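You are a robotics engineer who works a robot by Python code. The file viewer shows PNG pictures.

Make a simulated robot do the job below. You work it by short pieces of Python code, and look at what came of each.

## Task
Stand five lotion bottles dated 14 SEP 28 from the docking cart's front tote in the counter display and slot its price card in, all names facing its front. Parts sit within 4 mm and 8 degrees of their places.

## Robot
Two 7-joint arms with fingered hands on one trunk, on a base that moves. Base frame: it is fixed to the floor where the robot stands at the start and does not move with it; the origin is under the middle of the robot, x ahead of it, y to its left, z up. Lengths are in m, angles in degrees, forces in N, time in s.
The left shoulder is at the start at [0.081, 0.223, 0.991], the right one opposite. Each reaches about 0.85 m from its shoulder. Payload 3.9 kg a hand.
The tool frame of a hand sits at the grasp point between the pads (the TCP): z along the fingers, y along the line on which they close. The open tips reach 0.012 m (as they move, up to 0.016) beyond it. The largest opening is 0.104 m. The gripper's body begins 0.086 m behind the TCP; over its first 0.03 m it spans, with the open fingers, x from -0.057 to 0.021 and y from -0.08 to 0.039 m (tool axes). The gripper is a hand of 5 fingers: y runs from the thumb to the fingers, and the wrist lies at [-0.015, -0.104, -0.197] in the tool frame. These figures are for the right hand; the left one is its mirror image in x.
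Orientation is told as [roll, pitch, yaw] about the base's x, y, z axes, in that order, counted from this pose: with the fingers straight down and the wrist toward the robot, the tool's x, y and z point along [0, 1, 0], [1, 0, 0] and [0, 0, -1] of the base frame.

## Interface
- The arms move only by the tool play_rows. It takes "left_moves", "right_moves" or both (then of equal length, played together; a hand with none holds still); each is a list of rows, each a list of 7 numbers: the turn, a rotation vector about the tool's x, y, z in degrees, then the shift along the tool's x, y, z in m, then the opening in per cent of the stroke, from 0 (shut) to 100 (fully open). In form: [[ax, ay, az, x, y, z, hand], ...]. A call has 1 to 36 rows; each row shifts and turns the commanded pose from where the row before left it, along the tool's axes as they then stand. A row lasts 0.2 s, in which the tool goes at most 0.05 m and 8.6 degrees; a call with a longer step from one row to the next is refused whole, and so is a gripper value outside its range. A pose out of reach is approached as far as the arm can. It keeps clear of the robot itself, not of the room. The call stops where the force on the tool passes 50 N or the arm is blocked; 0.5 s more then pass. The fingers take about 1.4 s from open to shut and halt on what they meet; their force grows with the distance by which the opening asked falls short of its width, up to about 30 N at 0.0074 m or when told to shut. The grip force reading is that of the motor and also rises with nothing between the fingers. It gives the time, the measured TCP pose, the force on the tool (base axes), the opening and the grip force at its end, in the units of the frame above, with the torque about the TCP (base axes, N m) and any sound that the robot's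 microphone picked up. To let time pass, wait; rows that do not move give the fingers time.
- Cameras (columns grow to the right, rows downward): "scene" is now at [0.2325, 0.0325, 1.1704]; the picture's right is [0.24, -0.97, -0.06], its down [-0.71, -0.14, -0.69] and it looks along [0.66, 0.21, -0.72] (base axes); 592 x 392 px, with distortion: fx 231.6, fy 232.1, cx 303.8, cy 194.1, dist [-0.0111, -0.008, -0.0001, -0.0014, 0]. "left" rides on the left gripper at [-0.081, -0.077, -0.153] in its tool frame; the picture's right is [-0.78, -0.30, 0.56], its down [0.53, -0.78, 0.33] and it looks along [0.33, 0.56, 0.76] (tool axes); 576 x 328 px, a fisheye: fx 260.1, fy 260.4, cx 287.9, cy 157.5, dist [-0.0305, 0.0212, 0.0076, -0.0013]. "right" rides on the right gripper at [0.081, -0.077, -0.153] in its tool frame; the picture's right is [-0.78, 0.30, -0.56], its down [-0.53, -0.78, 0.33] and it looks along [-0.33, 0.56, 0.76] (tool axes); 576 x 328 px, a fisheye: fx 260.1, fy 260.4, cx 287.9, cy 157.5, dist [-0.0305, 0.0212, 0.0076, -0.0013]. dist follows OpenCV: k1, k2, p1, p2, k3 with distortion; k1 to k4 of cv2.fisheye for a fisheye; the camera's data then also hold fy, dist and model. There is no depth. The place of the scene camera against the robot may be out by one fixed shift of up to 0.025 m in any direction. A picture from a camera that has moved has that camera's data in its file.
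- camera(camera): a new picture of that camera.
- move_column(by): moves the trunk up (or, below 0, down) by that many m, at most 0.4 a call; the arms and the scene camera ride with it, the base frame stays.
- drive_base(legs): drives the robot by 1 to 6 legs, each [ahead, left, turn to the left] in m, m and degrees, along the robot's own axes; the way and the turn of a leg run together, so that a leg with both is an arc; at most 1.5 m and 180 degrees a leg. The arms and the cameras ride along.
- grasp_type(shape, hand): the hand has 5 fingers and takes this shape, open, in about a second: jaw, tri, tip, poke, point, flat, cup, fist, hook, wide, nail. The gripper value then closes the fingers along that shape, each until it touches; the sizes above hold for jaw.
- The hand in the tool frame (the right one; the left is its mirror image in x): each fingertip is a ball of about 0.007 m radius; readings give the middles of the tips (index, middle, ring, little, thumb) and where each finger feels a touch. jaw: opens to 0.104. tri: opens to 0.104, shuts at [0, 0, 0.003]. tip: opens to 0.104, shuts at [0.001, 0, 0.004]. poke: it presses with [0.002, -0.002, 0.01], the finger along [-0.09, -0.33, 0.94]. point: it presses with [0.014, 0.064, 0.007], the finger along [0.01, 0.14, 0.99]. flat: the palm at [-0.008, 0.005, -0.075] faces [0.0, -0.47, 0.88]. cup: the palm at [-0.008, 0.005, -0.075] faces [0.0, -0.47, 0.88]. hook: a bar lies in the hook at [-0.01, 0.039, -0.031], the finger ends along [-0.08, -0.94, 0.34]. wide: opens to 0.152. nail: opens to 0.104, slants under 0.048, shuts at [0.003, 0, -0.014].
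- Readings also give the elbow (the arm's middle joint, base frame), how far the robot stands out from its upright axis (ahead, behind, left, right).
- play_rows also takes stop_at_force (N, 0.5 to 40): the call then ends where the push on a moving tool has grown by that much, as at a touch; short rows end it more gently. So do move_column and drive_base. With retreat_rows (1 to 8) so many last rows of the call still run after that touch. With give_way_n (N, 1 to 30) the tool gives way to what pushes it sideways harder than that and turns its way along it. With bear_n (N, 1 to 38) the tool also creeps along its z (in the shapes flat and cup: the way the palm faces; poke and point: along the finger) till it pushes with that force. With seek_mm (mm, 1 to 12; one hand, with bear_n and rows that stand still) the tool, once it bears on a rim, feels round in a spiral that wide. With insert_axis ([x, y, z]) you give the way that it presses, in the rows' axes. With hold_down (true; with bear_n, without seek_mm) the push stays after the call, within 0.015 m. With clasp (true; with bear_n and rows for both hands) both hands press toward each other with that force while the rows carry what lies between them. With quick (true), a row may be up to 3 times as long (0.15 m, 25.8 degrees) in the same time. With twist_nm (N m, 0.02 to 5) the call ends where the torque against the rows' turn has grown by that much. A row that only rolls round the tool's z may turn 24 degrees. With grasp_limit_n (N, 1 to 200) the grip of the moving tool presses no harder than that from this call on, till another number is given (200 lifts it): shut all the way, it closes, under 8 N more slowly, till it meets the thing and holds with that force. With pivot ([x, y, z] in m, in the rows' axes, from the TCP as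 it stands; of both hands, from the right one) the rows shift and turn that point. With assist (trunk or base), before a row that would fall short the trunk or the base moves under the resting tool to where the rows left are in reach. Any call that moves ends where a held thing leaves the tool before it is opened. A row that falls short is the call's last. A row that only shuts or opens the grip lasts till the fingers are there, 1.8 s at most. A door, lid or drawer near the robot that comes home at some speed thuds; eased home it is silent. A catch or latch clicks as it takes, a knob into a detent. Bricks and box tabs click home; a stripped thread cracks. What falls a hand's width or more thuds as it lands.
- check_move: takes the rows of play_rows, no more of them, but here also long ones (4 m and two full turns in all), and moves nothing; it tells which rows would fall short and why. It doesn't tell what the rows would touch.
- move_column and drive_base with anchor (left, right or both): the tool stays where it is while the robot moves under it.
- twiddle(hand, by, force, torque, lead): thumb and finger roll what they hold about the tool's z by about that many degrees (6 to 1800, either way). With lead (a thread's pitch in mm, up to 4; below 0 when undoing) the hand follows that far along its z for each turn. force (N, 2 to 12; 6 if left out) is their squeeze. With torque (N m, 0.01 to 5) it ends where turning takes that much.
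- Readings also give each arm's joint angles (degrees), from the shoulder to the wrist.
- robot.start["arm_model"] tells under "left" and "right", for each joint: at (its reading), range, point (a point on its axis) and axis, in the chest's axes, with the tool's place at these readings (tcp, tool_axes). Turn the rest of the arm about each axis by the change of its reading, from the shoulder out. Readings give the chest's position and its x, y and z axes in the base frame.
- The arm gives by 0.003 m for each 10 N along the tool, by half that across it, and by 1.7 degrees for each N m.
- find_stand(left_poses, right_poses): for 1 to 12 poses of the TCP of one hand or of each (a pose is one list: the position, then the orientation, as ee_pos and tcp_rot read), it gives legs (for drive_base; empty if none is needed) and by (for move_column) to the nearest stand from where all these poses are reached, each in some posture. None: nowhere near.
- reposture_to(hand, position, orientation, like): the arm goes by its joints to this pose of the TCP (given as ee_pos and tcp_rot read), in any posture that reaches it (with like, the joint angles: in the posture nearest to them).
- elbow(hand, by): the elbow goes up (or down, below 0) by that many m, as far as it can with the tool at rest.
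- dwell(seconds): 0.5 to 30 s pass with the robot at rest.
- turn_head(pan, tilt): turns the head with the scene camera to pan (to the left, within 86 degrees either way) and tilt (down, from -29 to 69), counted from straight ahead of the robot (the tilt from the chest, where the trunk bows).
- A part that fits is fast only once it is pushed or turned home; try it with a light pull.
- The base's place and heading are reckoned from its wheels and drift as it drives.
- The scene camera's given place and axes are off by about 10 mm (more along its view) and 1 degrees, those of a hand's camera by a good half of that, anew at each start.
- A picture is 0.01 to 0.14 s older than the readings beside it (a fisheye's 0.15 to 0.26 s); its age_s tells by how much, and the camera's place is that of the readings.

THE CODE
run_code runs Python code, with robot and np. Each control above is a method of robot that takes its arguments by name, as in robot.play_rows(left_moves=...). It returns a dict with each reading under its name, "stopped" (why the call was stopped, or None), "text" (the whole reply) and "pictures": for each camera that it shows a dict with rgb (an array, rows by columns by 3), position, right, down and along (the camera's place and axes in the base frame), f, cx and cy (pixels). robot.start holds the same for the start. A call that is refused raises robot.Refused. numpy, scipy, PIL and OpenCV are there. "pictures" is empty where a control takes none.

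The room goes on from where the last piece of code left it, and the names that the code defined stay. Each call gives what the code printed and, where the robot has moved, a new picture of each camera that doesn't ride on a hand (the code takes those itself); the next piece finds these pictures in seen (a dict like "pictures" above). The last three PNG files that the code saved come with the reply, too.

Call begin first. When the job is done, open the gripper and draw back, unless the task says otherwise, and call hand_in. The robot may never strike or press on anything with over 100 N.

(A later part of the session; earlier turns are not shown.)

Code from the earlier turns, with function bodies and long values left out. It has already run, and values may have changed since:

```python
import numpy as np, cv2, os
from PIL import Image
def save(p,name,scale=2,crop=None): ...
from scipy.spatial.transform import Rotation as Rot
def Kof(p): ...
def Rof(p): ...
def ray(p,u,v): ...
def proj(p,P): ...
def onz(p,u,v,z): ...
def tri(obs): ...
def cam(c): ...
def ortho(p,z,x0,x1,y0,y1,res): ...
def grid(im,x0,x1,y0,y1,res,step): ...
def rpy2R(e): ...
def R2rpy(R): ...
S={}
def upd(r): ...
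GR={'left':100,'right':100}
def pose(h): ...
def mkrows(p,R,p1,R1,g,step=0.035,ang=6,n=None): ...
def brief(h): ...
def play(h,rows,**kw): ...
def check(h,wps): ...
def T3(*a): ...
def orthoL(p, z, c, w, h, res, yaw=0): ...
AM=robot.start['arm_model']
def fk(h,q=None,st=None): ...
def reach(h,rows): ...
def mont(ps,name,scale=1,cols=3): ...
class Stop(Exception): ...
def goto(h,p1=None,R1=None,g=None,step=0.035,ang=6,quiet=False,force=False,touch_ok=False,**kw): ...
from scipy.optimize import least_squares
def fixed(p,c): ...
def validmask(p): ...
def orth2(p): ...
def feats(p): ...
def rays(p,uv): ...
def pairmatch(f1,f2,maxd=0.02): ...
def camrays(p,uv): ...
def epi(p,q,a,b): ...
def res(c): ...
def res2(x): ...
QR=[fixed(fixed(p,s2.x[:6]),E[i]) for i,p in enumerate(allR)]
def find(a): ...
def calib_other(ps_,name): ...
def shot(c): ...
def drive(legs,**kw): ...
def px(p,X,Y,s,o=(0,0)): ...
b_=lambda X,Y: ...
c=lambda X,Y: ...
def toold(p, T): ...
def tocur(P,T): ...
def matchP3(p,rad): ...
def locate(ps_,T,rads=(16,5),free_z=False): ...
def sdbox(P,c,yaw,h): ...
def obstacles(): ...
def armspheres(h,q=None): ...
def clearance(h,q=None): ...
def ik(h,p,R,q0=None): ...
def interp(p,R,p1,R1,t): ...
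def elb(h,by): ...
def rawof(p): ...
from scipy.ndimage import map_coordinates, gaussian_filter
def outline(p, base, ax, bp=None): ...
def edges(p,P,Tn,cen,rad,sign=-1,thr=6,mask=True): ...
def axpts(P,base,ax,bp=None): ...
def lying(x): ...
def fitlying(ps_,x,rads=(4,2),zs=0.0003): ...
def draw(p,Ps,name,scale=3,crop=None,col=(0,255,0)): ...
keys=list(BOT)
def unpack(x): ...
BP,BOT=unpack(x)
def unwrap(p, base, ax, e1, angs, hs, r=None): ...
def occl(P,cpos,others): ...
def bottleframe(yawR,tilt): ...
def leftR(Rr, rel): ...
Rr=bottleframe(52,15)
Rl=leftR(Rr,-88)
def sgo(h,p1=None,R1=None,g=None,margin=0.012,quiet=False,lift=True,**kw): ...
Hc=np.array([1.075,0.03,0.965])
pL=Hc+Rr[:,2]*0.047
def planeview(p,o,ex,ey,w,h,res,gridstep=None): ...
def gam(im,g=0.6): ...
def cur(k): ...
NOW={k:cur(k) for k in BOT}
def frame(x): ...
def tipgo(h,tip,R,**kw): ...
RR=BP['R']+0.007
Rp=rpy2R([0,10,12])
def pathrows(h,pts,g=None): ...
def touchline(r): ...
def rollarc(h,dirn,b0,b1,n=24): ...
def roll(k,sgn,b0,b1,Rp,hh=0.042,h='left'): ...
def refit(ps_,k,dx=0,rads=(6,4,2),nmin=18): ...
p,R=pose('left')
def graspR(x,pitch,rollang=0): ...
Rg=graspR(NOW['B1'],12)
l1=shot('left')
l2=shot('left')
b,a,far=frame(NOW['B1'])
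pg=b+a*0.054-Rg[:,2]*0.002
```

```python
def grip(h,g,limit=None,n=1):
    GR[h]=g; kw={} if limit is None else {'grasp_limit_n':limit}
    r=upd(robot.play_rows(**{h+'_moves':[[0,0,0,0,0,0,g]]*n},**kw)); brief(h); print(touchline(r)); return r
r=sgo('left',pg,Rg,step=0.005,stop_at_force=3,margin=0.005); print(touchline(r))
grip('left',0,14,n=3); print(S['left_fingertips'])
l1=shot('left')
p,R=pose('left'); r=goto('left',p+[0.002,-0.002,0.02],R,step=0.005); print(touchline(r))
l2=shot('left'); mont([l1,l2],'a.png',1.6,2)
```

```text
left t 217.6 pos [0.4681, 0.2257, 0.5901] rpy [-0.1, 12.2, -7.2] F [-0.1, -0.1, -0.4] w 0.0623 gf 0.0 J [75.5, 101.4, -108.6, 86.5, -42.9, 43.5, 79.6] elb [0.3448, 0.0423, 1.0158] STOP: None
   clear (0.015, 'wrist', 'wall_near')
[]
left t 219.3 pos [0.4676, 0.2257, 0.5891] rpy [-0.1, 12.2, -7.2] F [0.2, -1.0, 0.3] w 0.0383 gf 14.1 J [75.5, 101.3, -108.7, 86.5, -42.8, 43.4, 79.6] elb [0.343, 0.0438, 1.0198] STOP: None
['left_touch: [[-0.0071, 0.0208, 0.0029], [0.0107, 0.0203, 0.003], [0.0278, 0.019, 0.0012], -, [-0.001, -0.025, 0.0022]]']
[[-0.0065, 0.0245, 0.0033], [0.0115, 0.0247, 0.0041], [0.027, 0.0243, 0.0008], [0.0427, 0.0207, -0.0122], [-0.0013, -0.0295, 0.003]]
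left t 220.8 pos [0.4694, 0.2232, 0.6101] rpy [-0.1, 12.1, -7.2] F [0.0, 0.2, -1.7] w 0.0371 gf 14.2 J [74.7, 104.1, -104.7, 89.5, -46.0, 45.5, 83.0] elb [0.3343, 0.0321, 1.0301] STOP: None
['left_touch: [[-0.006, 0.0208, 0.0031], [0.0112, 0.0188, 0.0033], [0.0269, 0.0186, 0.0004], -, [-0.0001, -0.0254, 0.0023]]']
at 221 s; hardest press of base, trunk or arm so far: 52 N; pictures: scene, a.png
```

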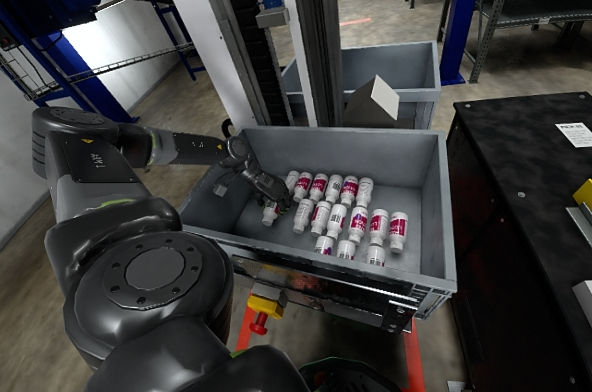

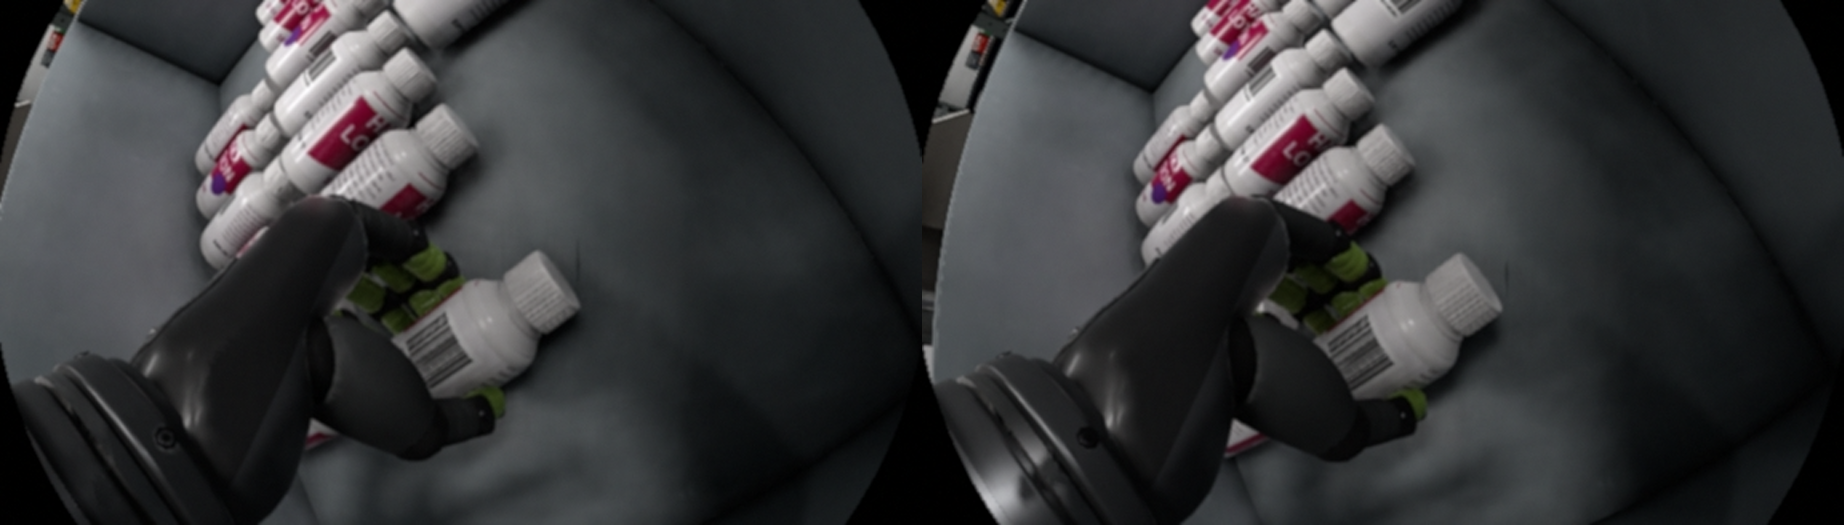

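```python
r=sgo('left',[0.53,0.20,0.76],Rg,step=0.025); print(touchline(r))
angsF=np.arange(-180,180,1.0); hsF=np.arange(0.076,0.008,-0.0004)
def norm_im(im,w):
    # divide out the shading with the label's white strip per column
    f=im.astype(float); return f
UW={}
for k in keys:
    acc=0;W=0
    for p in QR:
        b,a=lying(BOT[k]); im,cs,d,P=unwrap(p,b,a,np.array([0,0,1.]),angsF,hsF)
        w=(np.clip(cs,0,1)/d/4)**4*~occl(P,p['position'],[lying(BOT[j]) for j in keys if j!=k]); acc=acc+im*w[...,None]; W=W+w
    UW[k]=(acc/np.maximum(W,1e-12)[...,None],W)
def chroma(im):
    f=im.astype(float)+8; return np.stack([np.log(f[...,0]/f[...,1]),np.log(f[...,2]/f[...,1])],-1)
def hp(im):
    g=np.log(im.astype(float)[...,1]+10); g=g-gaussian_filter(g,(14,0)); return g
def featim(im): return np.concatenate([chroma(im),hp(im)[...,None]*0.7],-1)
def wcap(k): 
    W=UW[k][1]; return np.minimum(W/W.max(),1)**0.5*(abs(angsF)<62)[None]
NA={'A3':0}; 
def build():
    acc=0;W=0;af=0
    for k,s_ in NA.items():
        w=np.roll(UW[k][1]*(abs(angsF)<66)[None],-int(round(s_)),1); im=UW[k][0]
        white=np.percentile(im[hsF<0.018,:,1],70,axis=0)[None,:,None]
        acc=acc+np.roll(im/np.maximum(white,20)*200,-int(round(s_)),1)*w[...,None]; W=W+w
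    return (acc/np.maximum(W,1e-12)[...,None]),W
guess={'A2':0,'A5':-40,'B7':15,'B6':45,'B5':-65,'B3':100,'A6':130,'B2':130,'A1':130,'B1':130,'A4':185,'B4':215,'C2':215,'C3':200,'C1':-115}
for k,g0 in guess.items():
    tex,W=build(); ft=featim(tex); f=featim(UW[k][0]); best=[]
    for s_ in range(g0-25,g0+26):
        w=wcap(k)*np.roll(W>W.max()*1e-3,s_,1); best.append(((w[...,None]*(f-np.roll(ft,s_,1))**2).sum()/max(w.sum(),1e-9),s_))
    NA[k]=min(best)[1]
print(NA); tex,W=build()
im=cv2.resize(tex.clip(0,255).astype(np.uint8),None,fx=5,fy=5,interpolation=cv2.INTER_CUBIC)
for a_ in range(-180,180,20): cv2.line(im,((a_+180)*5+2,0),((a_+180)*5+2,25),(0,255,0),1); cv2.putText(im,str(a_),((a_+180)*5+5,20),0,0.5,(0,0,255),1)
Image.fromarray(im).save('a.png')
```

```text
left t 223.9 pos [0.5294, 0.2013, 0.7603] rpy [0.1, 12.2, -7.0] F [0.0, 0.4, -2.1] w 0.0361 gf 14.1 J [75.8, 116.1, -79.4, 109.3, -58.8, 61.7, 110.1] elb [0.3132, -0.0186, 1.0626] STOP: None
   clear (0.1448, 'palm', 'wall_front')
['left_touch: [[-0.0058, 0.0209, 0.0032], [0.0111, 0.0194, 0.0026], [0.0266, 0.019, 0.0014], -, [0.001, -0.0248, 0.0004]]']
{'A3': 0, 'A2': -1, 'A5': -30, 'B7': 31, 'B6': 59, 'B5': -59, 'B3': 88, 'A6': 119, 'B2': 121, 'A1': 124, 'B1': 119, 'A4': 179, 'B4': 205, 'C2': 204, 'C3': 207, 'C1': -119}
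at 224 s; hardest press of base, trunk or arm so far: 52 N; pictures: scene, a.png
```

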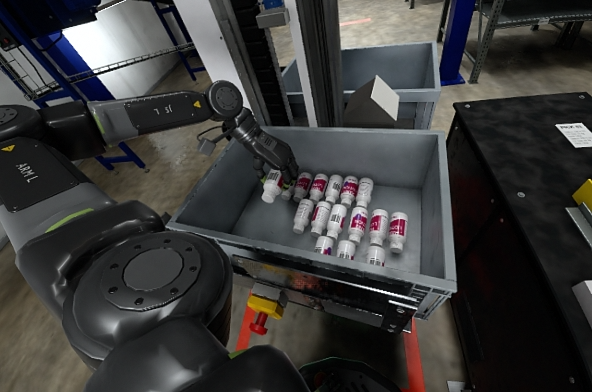

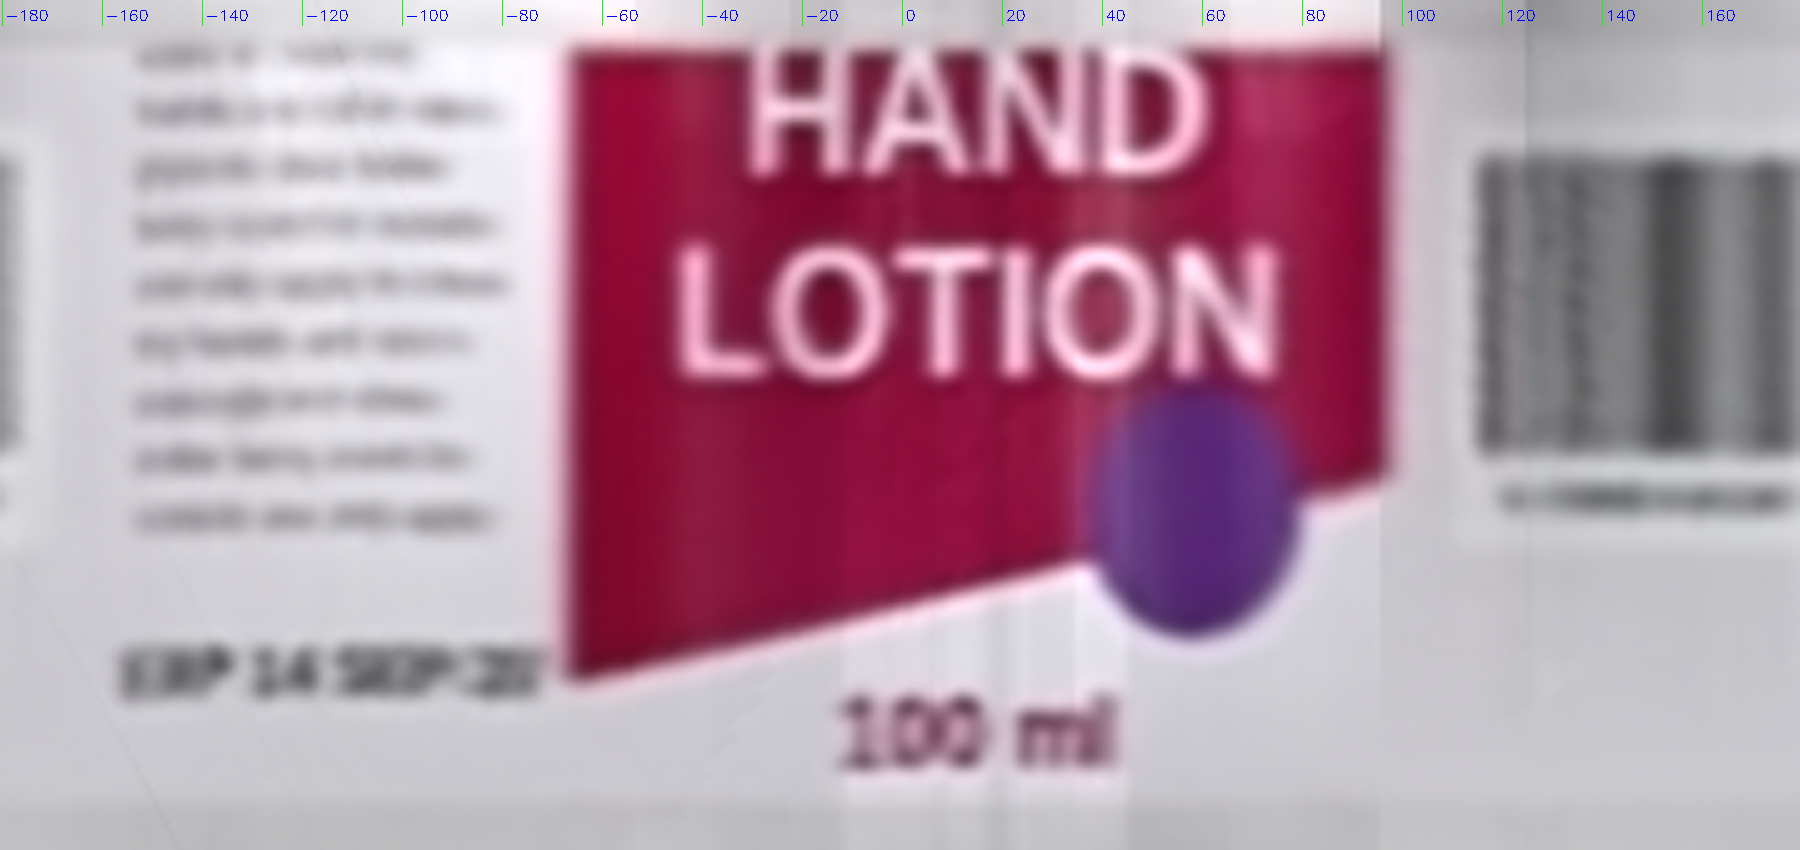

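```python
TEX=np.roll(tex,-15,1); TEXW=np.roll(W,-15,1)   # name centre at angle 0
def fitfree(ps_,base,ax,rads=(6,4,2),sign=-1,mask=True,prior=(0.003,0.05),thr=8):
    base=np.array(base,float); ax=np.array(ax,float); e1=np.cross(ax,[0.3,0.5,0.1]); e1/=np.linalg.norm(e1); e2=np.cross(ax,e1); mid=base+ax*0.06
    def mk(x):
        a=ax+x[3]*e1+x[4]*e2; a/=np.linalg.norm(a); return mid+x[:3]-a*0.06,a
    x=np.zeros(5)
    for rad in rads:
        ob=[]
        for p in ps_:
            P,Tn=outline(p,*mk(x)); ob.append(edges(p,P,Tn,axpts(P,*mk(x)),rad,sign=sign,mask=mask,thr=thr))
        rr=lambda x:np.concatenate([((proj(p,outline(p,*mk(x))[0])-o[0])*o[1]).sum(1)[o[2]] for p,o in zip(ps_,ob)]+[x[:3]/prior[0]*0.5,x[3:]/prior[1]*0.5])
        s=least_squares(rr,x,loss='cauchy',f_scale=0.6,x_scale=0.01); x=s.x
    print('fit shift',x[:3],'tilt',np.degrees(x[3:]),'inl',int((abs(s.fun[:-5])<0.8).sum()),'of',len(s.fun)-5)
    return mk(x)
r=sgo('left',[0.74,0.18,0.93],[0,-10,5],step=0.03); print(touchline(r))
r=sgo('left',[0.92,0.13,0.96],Rl,step=0.03); print(touchline(r))
r=sgo('left',pL,Rl,step=0.03); print(touchline(r))
sgo('right',Hc-Rr[:,2]*0.045+[0.02,-0.03,0],Rr,g=50)
upd(robot.turn_head(pan=5,tilt=25))
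l1=shot('left'); r1=shot('right'); s1=shot('scene')
pl_,Rl_=pose('left'); b0=pl_+Rl_@np.array([0.054,-0.002,0.002]); a0=-Rl_[:,0]
b1,a1=fitfree([l1,r1],b0,a0); print('in left tool',Rl_.T@(b1-pl_),Rl_.T@a1)
mont([draw(p,[outline(p,b1,a1)[0]],None,4,c) for p,c in((l1,(200,110,420,300)),(r1,(140,90,360,280)))]+[draw(s1,[outline(s1,b1,a1)[0]],None,6,(240,130,385,255))],'a.png',1,2)
```

```text
left t 227.7 pos [0.7384, 0.1802, 0.929] rpy [-0.3, -9.9, 5.1] F [1.0, -0.1, -1.7] w 0.0359 gf 14.4 J [79.9, 102.6, -49.7, 120.3, -59.1, 58.4, 156.4] elb [0.3458, 0.0405, 1.0384] STOP: None
   clear (0.1803, 'palm', 'mast')
['left_touch: [[-0.0059, 0.0207, 0.0015], [0.0125, 0.0192, 0.0029], [0.0273, 0.0195, 0.0015], -, [-0.0005, -0.0244, 0.0018]]']
left t 232.4 pos [0.9199, 0.1303, 0.9603] rpy [-90.6, -14.8, 53.9] F [0.4, 0.4, -1.5] w 0.037 gf 14.5 J [64.6, 83.0, -65.3, 122.1, 57.0, 20.3, 100.2] elb [0.4079, 0.1087, 0.9729] STOP: None
   clear (0.1297, 'palm', 'wall_far')
['left_touch: [[-0.0064, 0.0202, 0.0017], [0.0113, 0.019, 0.0025], [0.0274, 0.019, 0.0009], -, [0.0006, -0.0252, 0.0012]]']
left t 235.7 pos [1.083, 0.0388, 0.9199] rpy [-90.5, -15.0, 54.3] F [1.3, 0.0, -1.2] w 0.037 gf 13.9 J [74.6, 50.0, -78.9, 117.4, 128.3, 22.6, 17.0] elb [0.5711, 0.1612, 0.8959] STOP: None
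   clear (0.0415, 'wrist', 'wall_far')
['left_touch: [[-0.0062, 0.0207, 0.0021], [0.0108, 0.0185, 0.0025], [0.0272, 0.0187, 0.0006], -, [0.0, -0.0249, 0.0011]]']
right t 237.9 pos [1.0879, -0.0097, 1.0082] rpy [0.0, -14.9, 51.9] F [-0.8, 0.3, 0.6] w 0.0514 gf 0.1 J [123.0, 26.6, -76.7, 116.1, 63.4, -95.6, 80.2] elb [1.2231, -0.3438, 1.1065] STOP: None
   clear (0.2524, 'upper', 'cart2')
fit shift [-0.0033  0.0026 -0.0008] tilt [-0.559  -4.8624] inl 33 of 46
in left tool [ 0.0545 -0.0072 -0.0023] [-0.9964  0.0851  0.0017]
at 239 s; hardest press of base, trunk or arm so far: 52 N; pictures: scene, a.png
```

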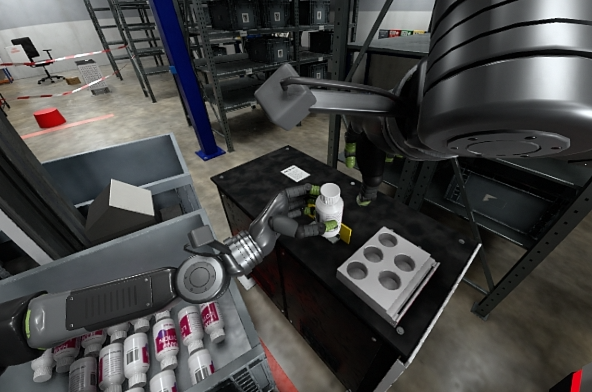

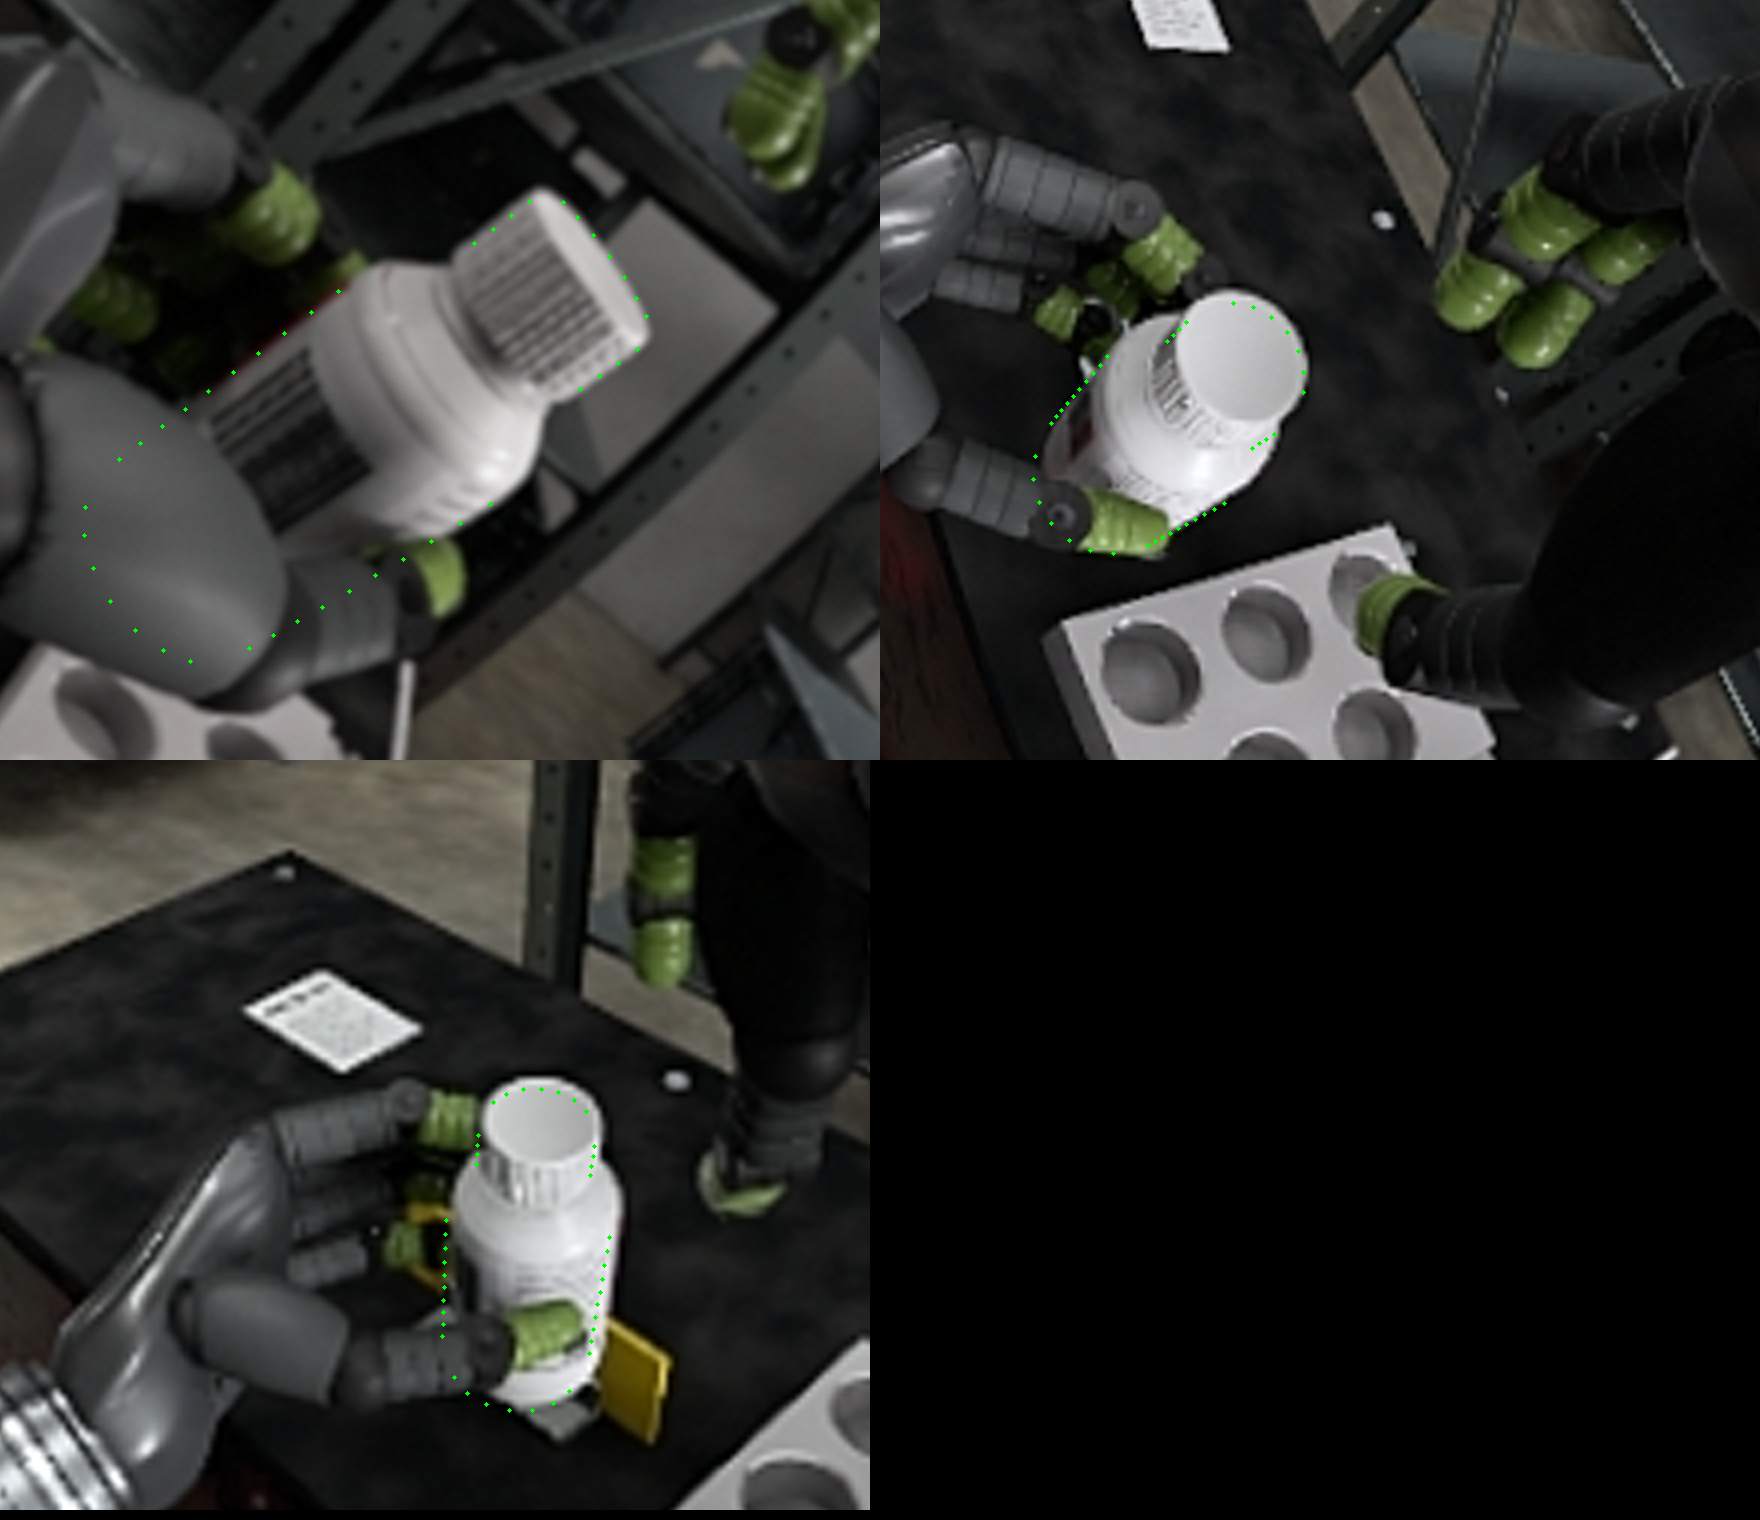

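```python
CAMT={}
for h,p in(('right',r1),('left',l1)):
    pp,RRr=np.array(p['S'][h+'_ee_pos']),rpy2R(p['S'][h+'_tcp_rot']); CAMT[h]=(RRr.T@(p['position']-pp),RRr.T@Rof(p)); print(CAMT[h][0])
def campose(h,p,R,like):
    q={k:like[k] for k in('f','fy','cx','cy','dist','model')}; q['position']=p+R@CAMT[h][0]; q['right'],q['down'],q['along']=(R@CAMT[h][1]).T; return q
def handspheres(h,p,R,w=0.06):
    sx=1 if h=='right' else -1; o=[]
    for x in(0.006,-0.02,-0.045):
        for y,z in((w/2+0.007,0.003),(w/2+0.022,-0.03),(0.035,-0.07),(0,-0.09)): o.append((p+R@np.array([sx*x,y,z]),0.014))
    for y,z,r in((-w/2-0.007,0.003,0.01),(-w/2-0.013,-0.03,0.012),(-0.035,-0.075,0.02)): o.append((p+R@np.array([0,y,z]),r))
    return o
def allspheres(h,q=None):
    P,R,A=fk(h,q); sp=[(s[0],s[1]) for s in armspheres(h,q)]+handspheres(h,P[7],R,max(S[h+'_grip_width'],0.02))
    return np.array([s[0] for s in sp]),np.array([s[1] for s in sp])
def sdist(A,B_): return (np.linalg.norm(A[0][:,None]-B_[0][None],axis=2)-A[1][:,None]-B_[1][None]).min()
DISPBOX=[np.array([1.222,-0.035,0.74]),4.3,np.array([0.10,0.085,0.06])]; CARDBOX=[np.array([1.203,0.157,0.72]),4.3,np.array([0.03,0.08,0.035])]
def fullclear(h,q,other):
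    A=allspheres(h,q); return min(clearance(h,q)[0],sdist(A,other),(sdbox(A[0],*DISPBOX)-A[1]).min(),(sdbox(A[0],*CARDBOX)-A[1]).min())
def qmargin(h,q): rg=np.array(AM[h]['range']); return np.minimum(q-rg[:,0],rg[:,1]-q).min()
def viewsearch(h,T,nrm,dist,other,like,N=400,maxrot=70,cone=20,minclear=0.025,seed=0):
    rng=np.random.default_rng(seed); p0,Rc=pose(h); out=[]; vm=validmask({'cam':h,'rgb':like['rgb']}); vm=cv2.erode(vm,np.ones((81,81),np.uint8),borderValue=0)
    tries=0
    while len(out)<N and tries<60000:
        tries+=1
        rv=rng.normal(size=3); rv*=np.radians(maxrot)*rng.random()**0.5/np.linalg.norm(rv); R=Rot.from_rotvec(rv).as_matrix()@Rc
        d=nrm+rng.normal(size=3)*np.radians(cone)/2; d/=np.linalg.norm(d)
        if d@nrm<np.cos(np.radians(cone)): continue
        p=T+d*dist-R@CAMT[h][0]; uv=proj(campose(h,p,R,like),T)[0]
        if not(0<uv[0]<575 and 0<uv[1]<327 and vm[int(uv[1]),int(uv[0])]): continue
        out.append((np.linalg.norm(rv)+2*np.linalg.norm(p-p0),p,R))
    out.sort(key=lambda t:t[0]); res=[]
    for c,p,R in out:
        q,e=ik(h,p,R)
        if e>1e-3 or qmargin(h,q)<4 or q[3]<35: continue
        cl=fullclear(h,q,other)
        if cl>minclear: res.append((c,p,R,cl,q))
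        if len(res)>=4: break
    return res
def pathclear(h,wps,other):
    p,R=pose(h); q=None; m=9
    for p1,R1 in wps:
        for t in np.linspace(0,1,9)[1:]:
            q,e=ik(h,*interp(p,R,p1,R1,t),q); m=min(m,fullclear(h,q,other) if e<2e-3 else -1)
        p,R=p1,R1
    return m
def botspheres(b,a): return np.array([b+a*hh for hh in(0.015,0.04,0.065,0.092)]),np.array([0.028,0.026,0.026,0.02])
def cat(*L): return np.vstack([l[0] for l in L]),np.concatenate([l[1] for l in L])
sgo('right',[1.17,-0.11,1.02],Rr,quiet=True)
sgo('left',pL+[0,0.02,0.07],Rl)
pl_,Rl_=pose('left'); b0=pl_+Rl_@np.array([0.054,-0.0025,0.002]); a0=-Rl_[:,0]
nd=Rot.from_rotvec(a0*np.radians(107+15)).apply(-Rl_[:,2]); Td=b0+a0*0.0215+nd*BP['R']
oth=cat(allspheres('left'),botspheres(b0,a0))
res_=viewsearch('right',Td,nd,0.10,oth,r1,maxrot=100,cone=25)
for c,p,R,cl,q in res_: print(round(c,2),p,R2rpy(R),round(cl,3),q.round(),pathclear('right',[(p,R)],oth))
```

```text
[ 0.0848 -0.076  -0.1582]
[-0.0839 -0.0715 -0.1584]
left t 242.2 pos [1.0851, 0.0589, 0.9878] rpy [-90.5, -14.8, 54.3] F [1.0, -0.8, -1.9] w 0.0372 gf 14.5 J [88.4, 52.6, -82.3, 117.9, 143.6, 20.4, 13.1] elb [0.5753, 0.1707, 0.9476] STOP: None
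   clear (0.1084, 'wrist', 'wall_far')
1.03 [1.2295 0.0567 0.9016] [  7.0126 -47.1214  59.2635] 0.066 [ 88.  44. -78. 112.   1. -49.  84.] 0.06560617950958055
1.07 [1.1962 0.0705 0.898 ] [-12.8081 -40.9563  80.8581] 0.036 [ 94.  40. -83. 112.  12. -49.  65.] 0.03551079749792942
1.09 [1.2167 0.0749 0.9137] [ -7.5183 -43.1971  79.6731] 0.064 [ 92.  43. -79. 108.  16. -40.  63.] 0.06374148023869396
1.14 [1.198  0.0816 0.9059] [  5.6279 -47.6259  70.3958] 0.052 [ 86.  42. -76. 109.   6. -39.  76.] 0.05235626878465423
at 242 s; hardest press of base, trunk or arm so far: 52 N; pictures: scene
```

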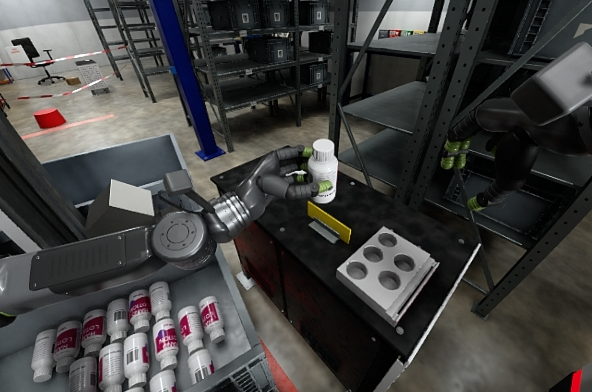

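```python
c,p,R,cl,q=res_[0]; VIEWD=(p,R)
sgo('right',p,R)
r2=shot('right'); save(r2,'a.png',3)
```

```text
right t 244.9 pos [1.2306, 0.0563, 0.9008] rpy [7.0, -47.0, 59.1] F [-0.3, 0.4, 0.4] w 0.0511 gf 0.1 J [87.2, 44.4, -77.9, 113.0, 1.2, -49.4, 83.4] elb [1.251, -0.4339, 0.9356] STOP: None
   clear (0.1738, 'upper', 'cart2')
at 245 s; hardest press of base, trunk or arm so far: 52 N; pictures: scene, a.png
```

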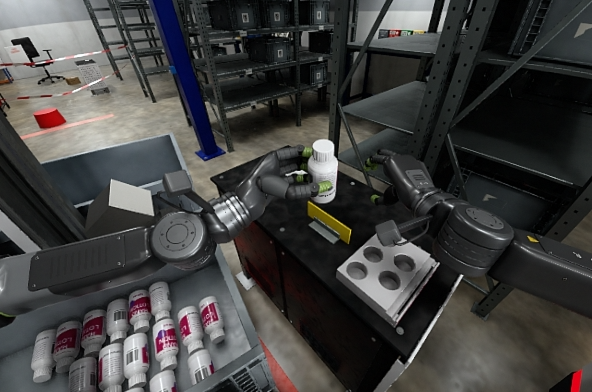

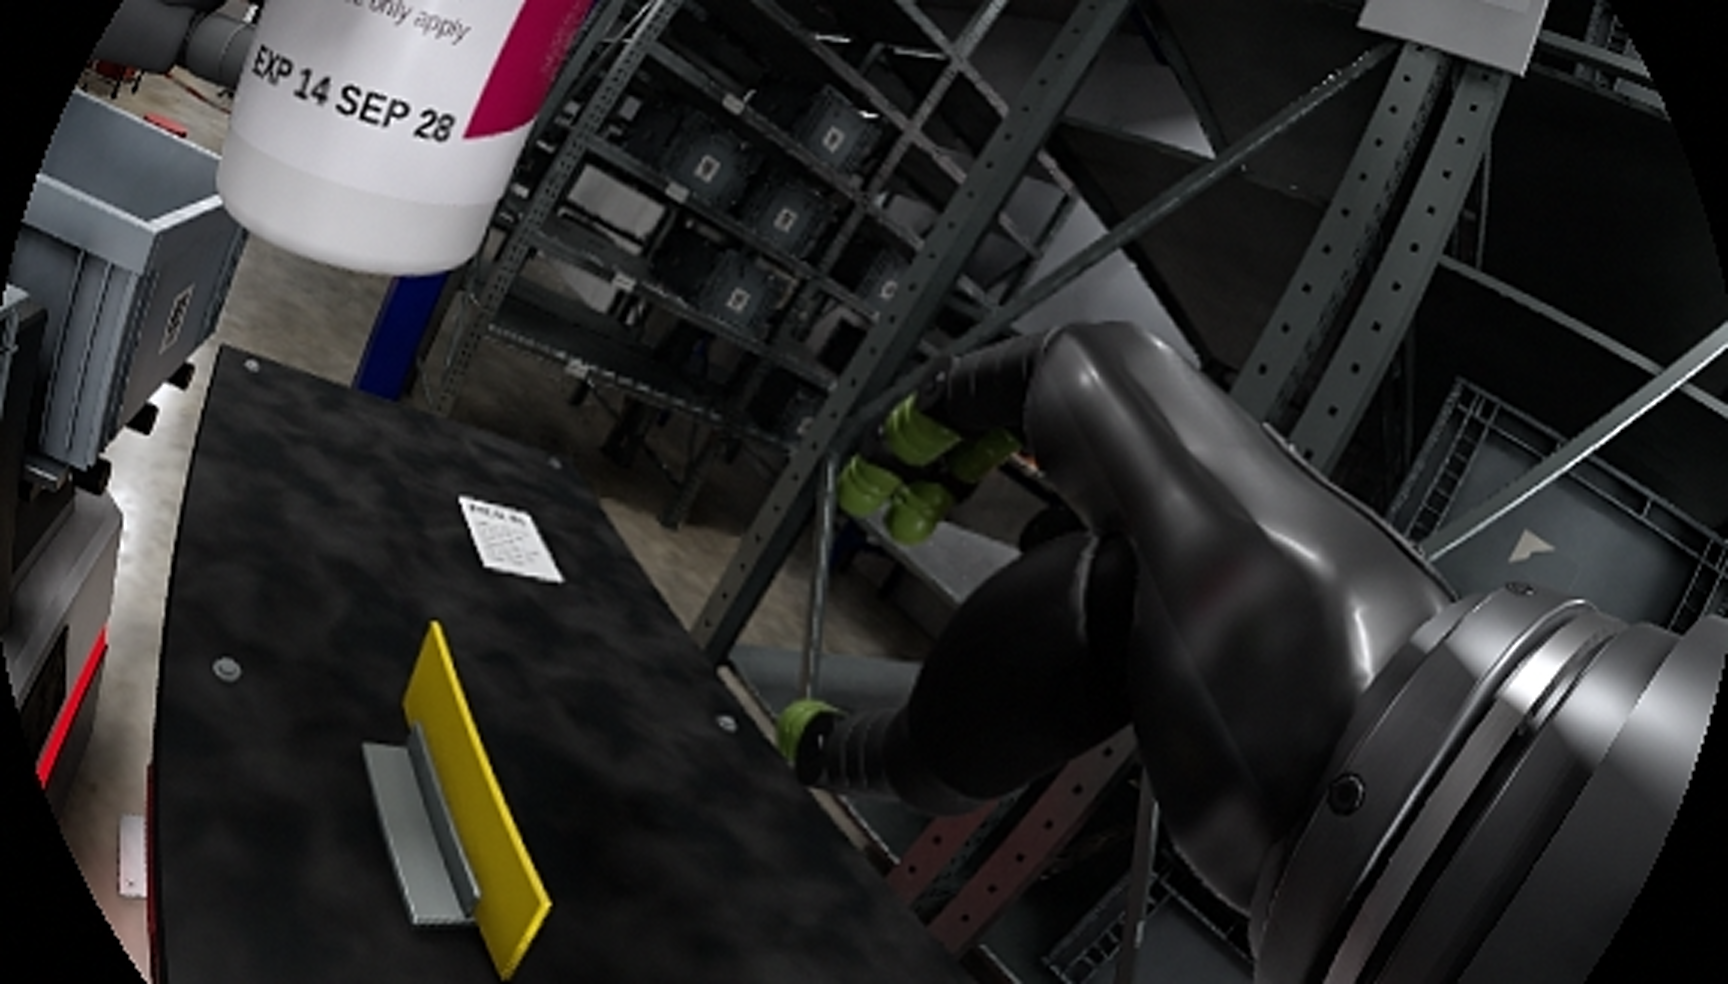

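```python
def edges(p,P,Tn,cen,rad,sign=-1,thr=6,mask=True):
    if 'gray' not in p or 'isb' not in p:
        f=p['rgb'].astype(float); p['gray']=gaussian_filter(f.max(2),0.6); p['vm']=validmask(p)
        green=(f[...,1]>f[...,2]*1.25+6)&(f[...,1]>=f[...,0]); p['green']=cv2.dilate(green.astype(np.uint8),np.ones((5,5),np.uint8))>0; p['isb']=1
    uv=proj(p,P); t=proj(p,P+Tn*1e-3)-uv; t/=np.linalg.norm(t,axis=1,keepdims=True); nn=np.c_[t[:,1],-t[:,0]]
    sg=np.sign(((uv-proj(p,cen))*nn).sum(1)); nn*=sg[:,None]
    ss=np.arange(-rad-1,rad+1.01,0.25); X=uv[:,None]+ss[None,:,None]*nn[:,None]
    I=sum(map_coordinates(p['gray'],[X[...,1]+k*t[:,1,None],X[...,0]+k*t[:,0,None]],order=1,mode='nearest') for k in(-1,0,1))/3
    g=(I[:,8:]-I[:,:-8])/2; g=abs(g) if sign==0 else g*sign; s2=ss[4:-4]; j=g.argmax(1); ok=(g.max(1)>thr)&(j>0)&(j<len(s2)-1)
    H,W=p['gray'].shape; ok&=(uv[:,0]>3)&(uv[:,0]<W-4)&(uv[:,1]>3)&(uv[:,1]<H-4)
    e=uv+s2[j,None]*nn; ii=(np.clip(e[:,1].round().astype(int),0,H-1),np.clip(e[:,0].round().astype(int),0,W-1))
    if mask: ok&=p['vm'][ii]>0
    ok&=~p['green'][ii]
    ins=e-3*nn; ok&=map_coordinates(p['gray'],[ins[:,1],ins[:,0]],order=1,mode='nearest')>p.get('minb',75)
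    return e,nn,ok
def inleft(p):
    # express a picture in the left tool frame at the time it was taken
    pp,RR_=np.array(p['S']['left_ee_pos']),rpy2R(p['S']['left_tcp_rot']); return rel(p,pp,RR_)
def inright(p):
    pp,RR_=np.array(p['S']['right_ee_pos']),rpy2R(p['S']['right_tcp_rot']); return rel(p,pp,RR_)
def rel(p,pp,RR_):
    q=dict(p); q['position']=RR_.T@(p['position']-pp)
    for k in('right','down','along'): q[k]=RR_.T@p[k]
    return q
def drawfit(p,b,a,scale=4,half=85,mask=True):
    P,Tn=outline(p,b,a); e,nn,ok=edges(p,P,Tn,axpts(P,b,a),2,mask=mask,thr=8); c=proj(p,b+a*0.055)[0].astype(int); H,W=p['rgb'].shape[:2]
    x0=int(np.clip(c[0]-half,0,W-2*half)); y0=int(np.clip(c[1]-half,0,H-2*half))
    im=cv2.resize(p['rgb'],None,fx=scale,fy=scale,interpolation=cv2.INTER_CUBIC)
    for (u,v),o in zip(proj(p,P),ok): cv2.circle(im,(int(round((u+.5)*scale-.5)),int(round((v+.5)*scale-.5))),2,(0,255,0) if o else (255,128,0),-1)
    return im[y0*scale:(y0+2*half)*scale,x0*scale:(x0+2*half)*scale]
sgo('left',pL,Rl)
r3=shot('right')
sgo('right',[1.19,-0.02,1.0],[0,-25,55],quiet=True)
sgo('right',Hc-Rr[:,2]*0.035,Rr)
r4=shot('right'); l4=shot('left')
V=[inleft(p) for p in(r2,r3,r4)]
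bL,aL=fitfree(V,[0.054,-0.0025,0.002],[-1,0,0],rads=(9,6,3,2)); print(bL,aL)
mont([drawfit(p,bL,aL) for p in V+[inleft(l4)]],'a.png',1,2)
```

```text
left t 246.3 pos [1.083, 0.0419, 0.9194] rpy [-90.6, -14.7, 54.2] F [0.1, -1.1, -0.5] w 0.036 gf 13.7 J [73.8, 50.1, -78.0, 117.2, 128.5, 22.0, 16.7] elb [0.5722, 0.1579, 0.8908] STOP: None
   clear (0.0419, 'wrist', 'wall_far')
right t 248.8 pos [1.0679, 0.0235, 0.9994] rpy [-0.2, -14.9, 52.2] F [0.1, -0.4, 0.9] w 0.0511 gf 0.1 J [119.5, 19.2, -75.6, 110.7, 58.7, -97.7, 80.2] elb [1.2039, -0.3007, 1.0949] STOP: None
   clear (0.2571, 'upper', 'cart2')
fit shift [ 0.0039  0.0065 -0.0049] tilt [-2.0885 -5.0387] inl 18 of 23
[ 0.0576 -0.0007 -0.0061] [-0.9955  0.0787  0.0528]
at 249 s; hardest press of base, trunk or arm so far: 52 N; pictures: scene, a.png
```

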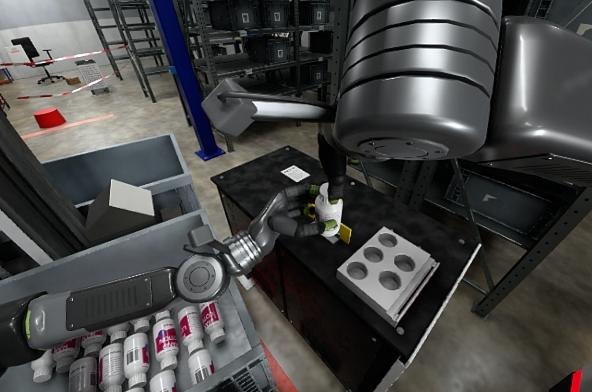

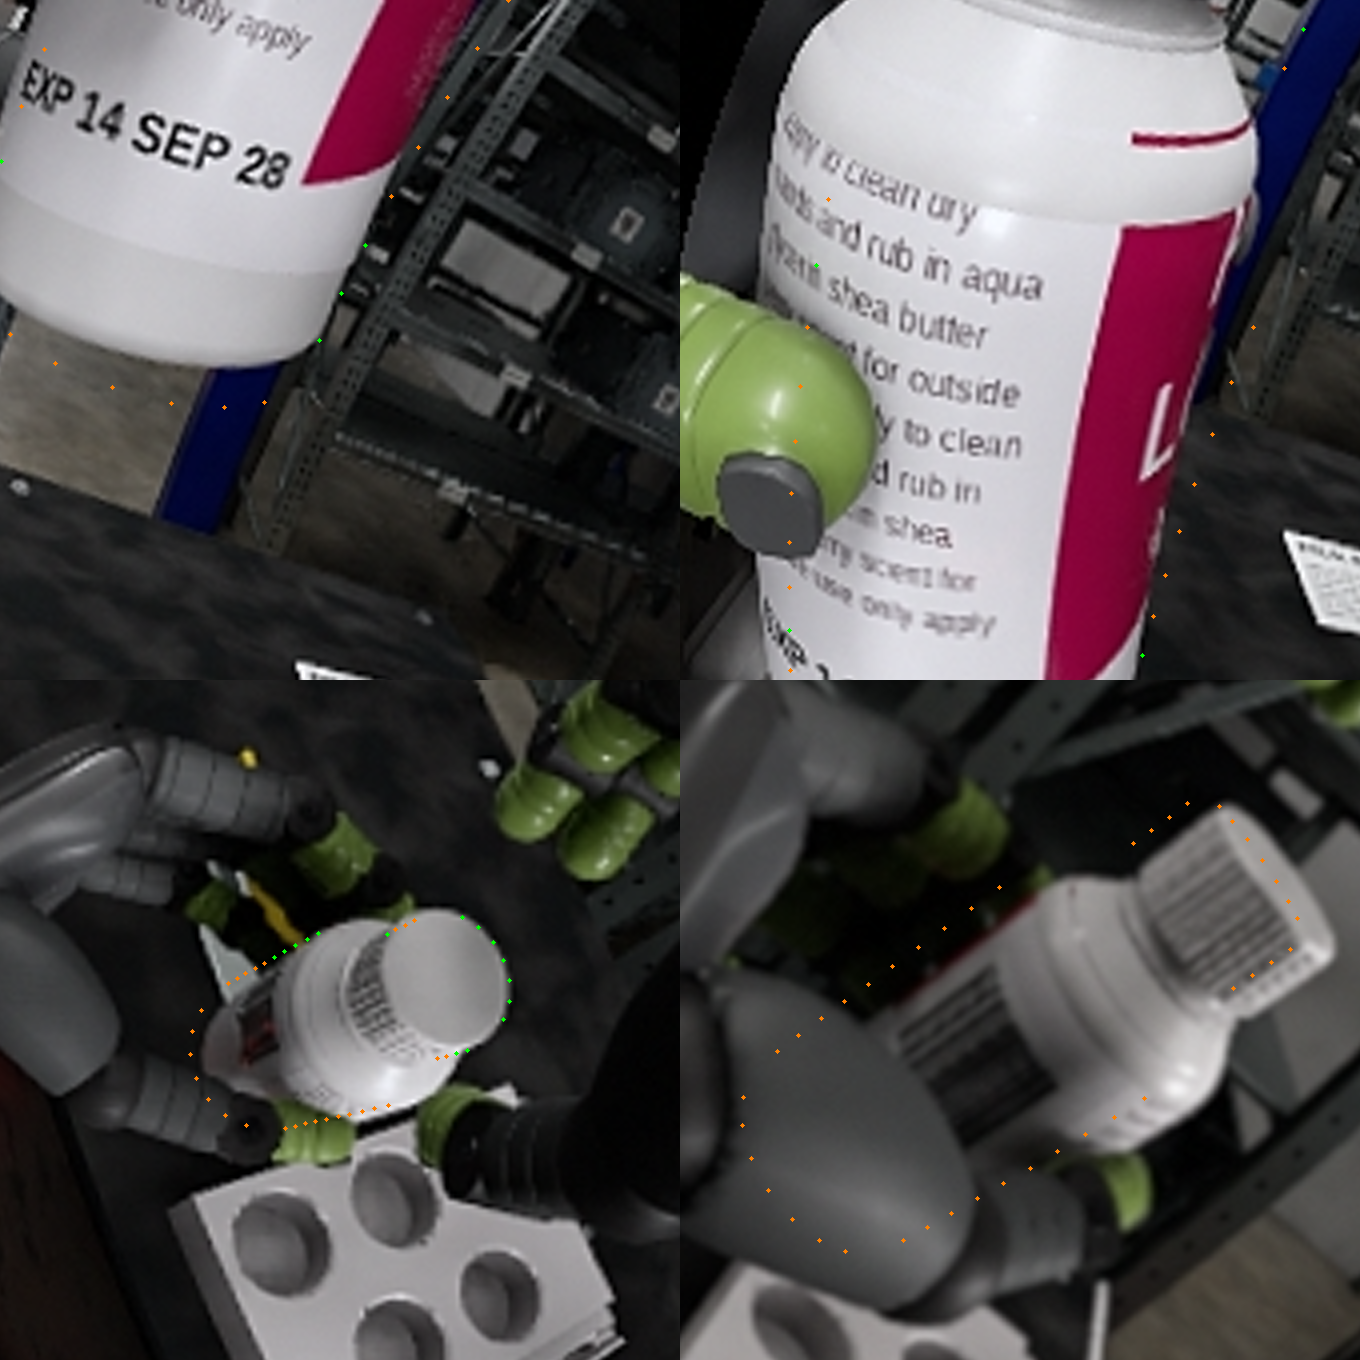

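```python
def fitfree(ps_,base,ax,rads=(7,4,2.5,1.5),sign=-1,mask=True,prior=(0.003,0.03),thr=12,verbose=True):
    base=np.array(base,float); ax=np.array(ax,float); e1=np.cross(ax,[0.3,0.5,0.1]); e1/=np.linalg.norm(e1); e2=np.cross(ax,e1); mid=base+ax*0.06
    def mk(x):
        a=ax+x[3]*e1+x[4]*e2; a/=np.linalg.norm(a); return mid+x[:3]-a*0.06,a
    x=np.zeros(5); sc=[p['f']/np.linalg.norm(p['position']-mid)/1000 for p in ps_]
    for rad in rads:
        ob=[]
        for p,k in zip(ps_,sc):
            P,Tn=outline(p,*mk(x)); ob.append(edges(p,P,Tn,axpts(P,*mk(x)),max(2,rad*k),sign=sign,mask=mask,thr=thr))
        rr=lambda x:np.concatenate([((proj(p,outline(p,*mk(x))[0])-o[0])*o[1]).sum(1)[o[2]]/k for p,o,k in zip(ps_,ob,sc)]+[x[:3]/prior[0]*0.7,x[3:]/prior[1]*0.7])
        s=least_squares(rr,x,loss='cauchy',f_scale=max(0.6,rad/3),x_scale=0.01); x=s.x
    if verbose: print('fit shift',x[:3],'tilt',np.degrees(x[3:]),'inl',int((abs(s.fun[:-5])<0.8).sum()),'of',len(s.fun)-5)
    return mk(x)
V=[inleft(p) for p in(r1,r2,r3,r4)]
bL,aL=fitfree(V,[0.054,-0.0025,0.002],[-1,0,0],mask=False); print(bL,aL)
bL2,aL2=fitfree([inleft(l4)],[0.054,-0.0025,0.002],[-1,0,0],mask=False); print(bL2,aL2)
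mont([drawfit(p,bL,aL,3,110,False) for p in V+[inleft(l4)]],'a.png',0.9,3)
```

```text
fit shift [-0.0026  0.0017 -0.0057] tilt [ 0.8563 -4.061 ] inl 45 of 67
[ 0.0513 -0.0051 -0.0037] [-0.9974  0.0722 -0.0008]
fit shift [-0.0002 -0.0007 -0.0057] tilt [ 6.8042 -1.0203] inl 23 of 23
[ 0.0534 -0.0056  0.003 ] [-0.9929  0.0405 -0.1122]
at 249 s; hardest press of base, trunk or arm so far: 52 N; pictures: a.png
```

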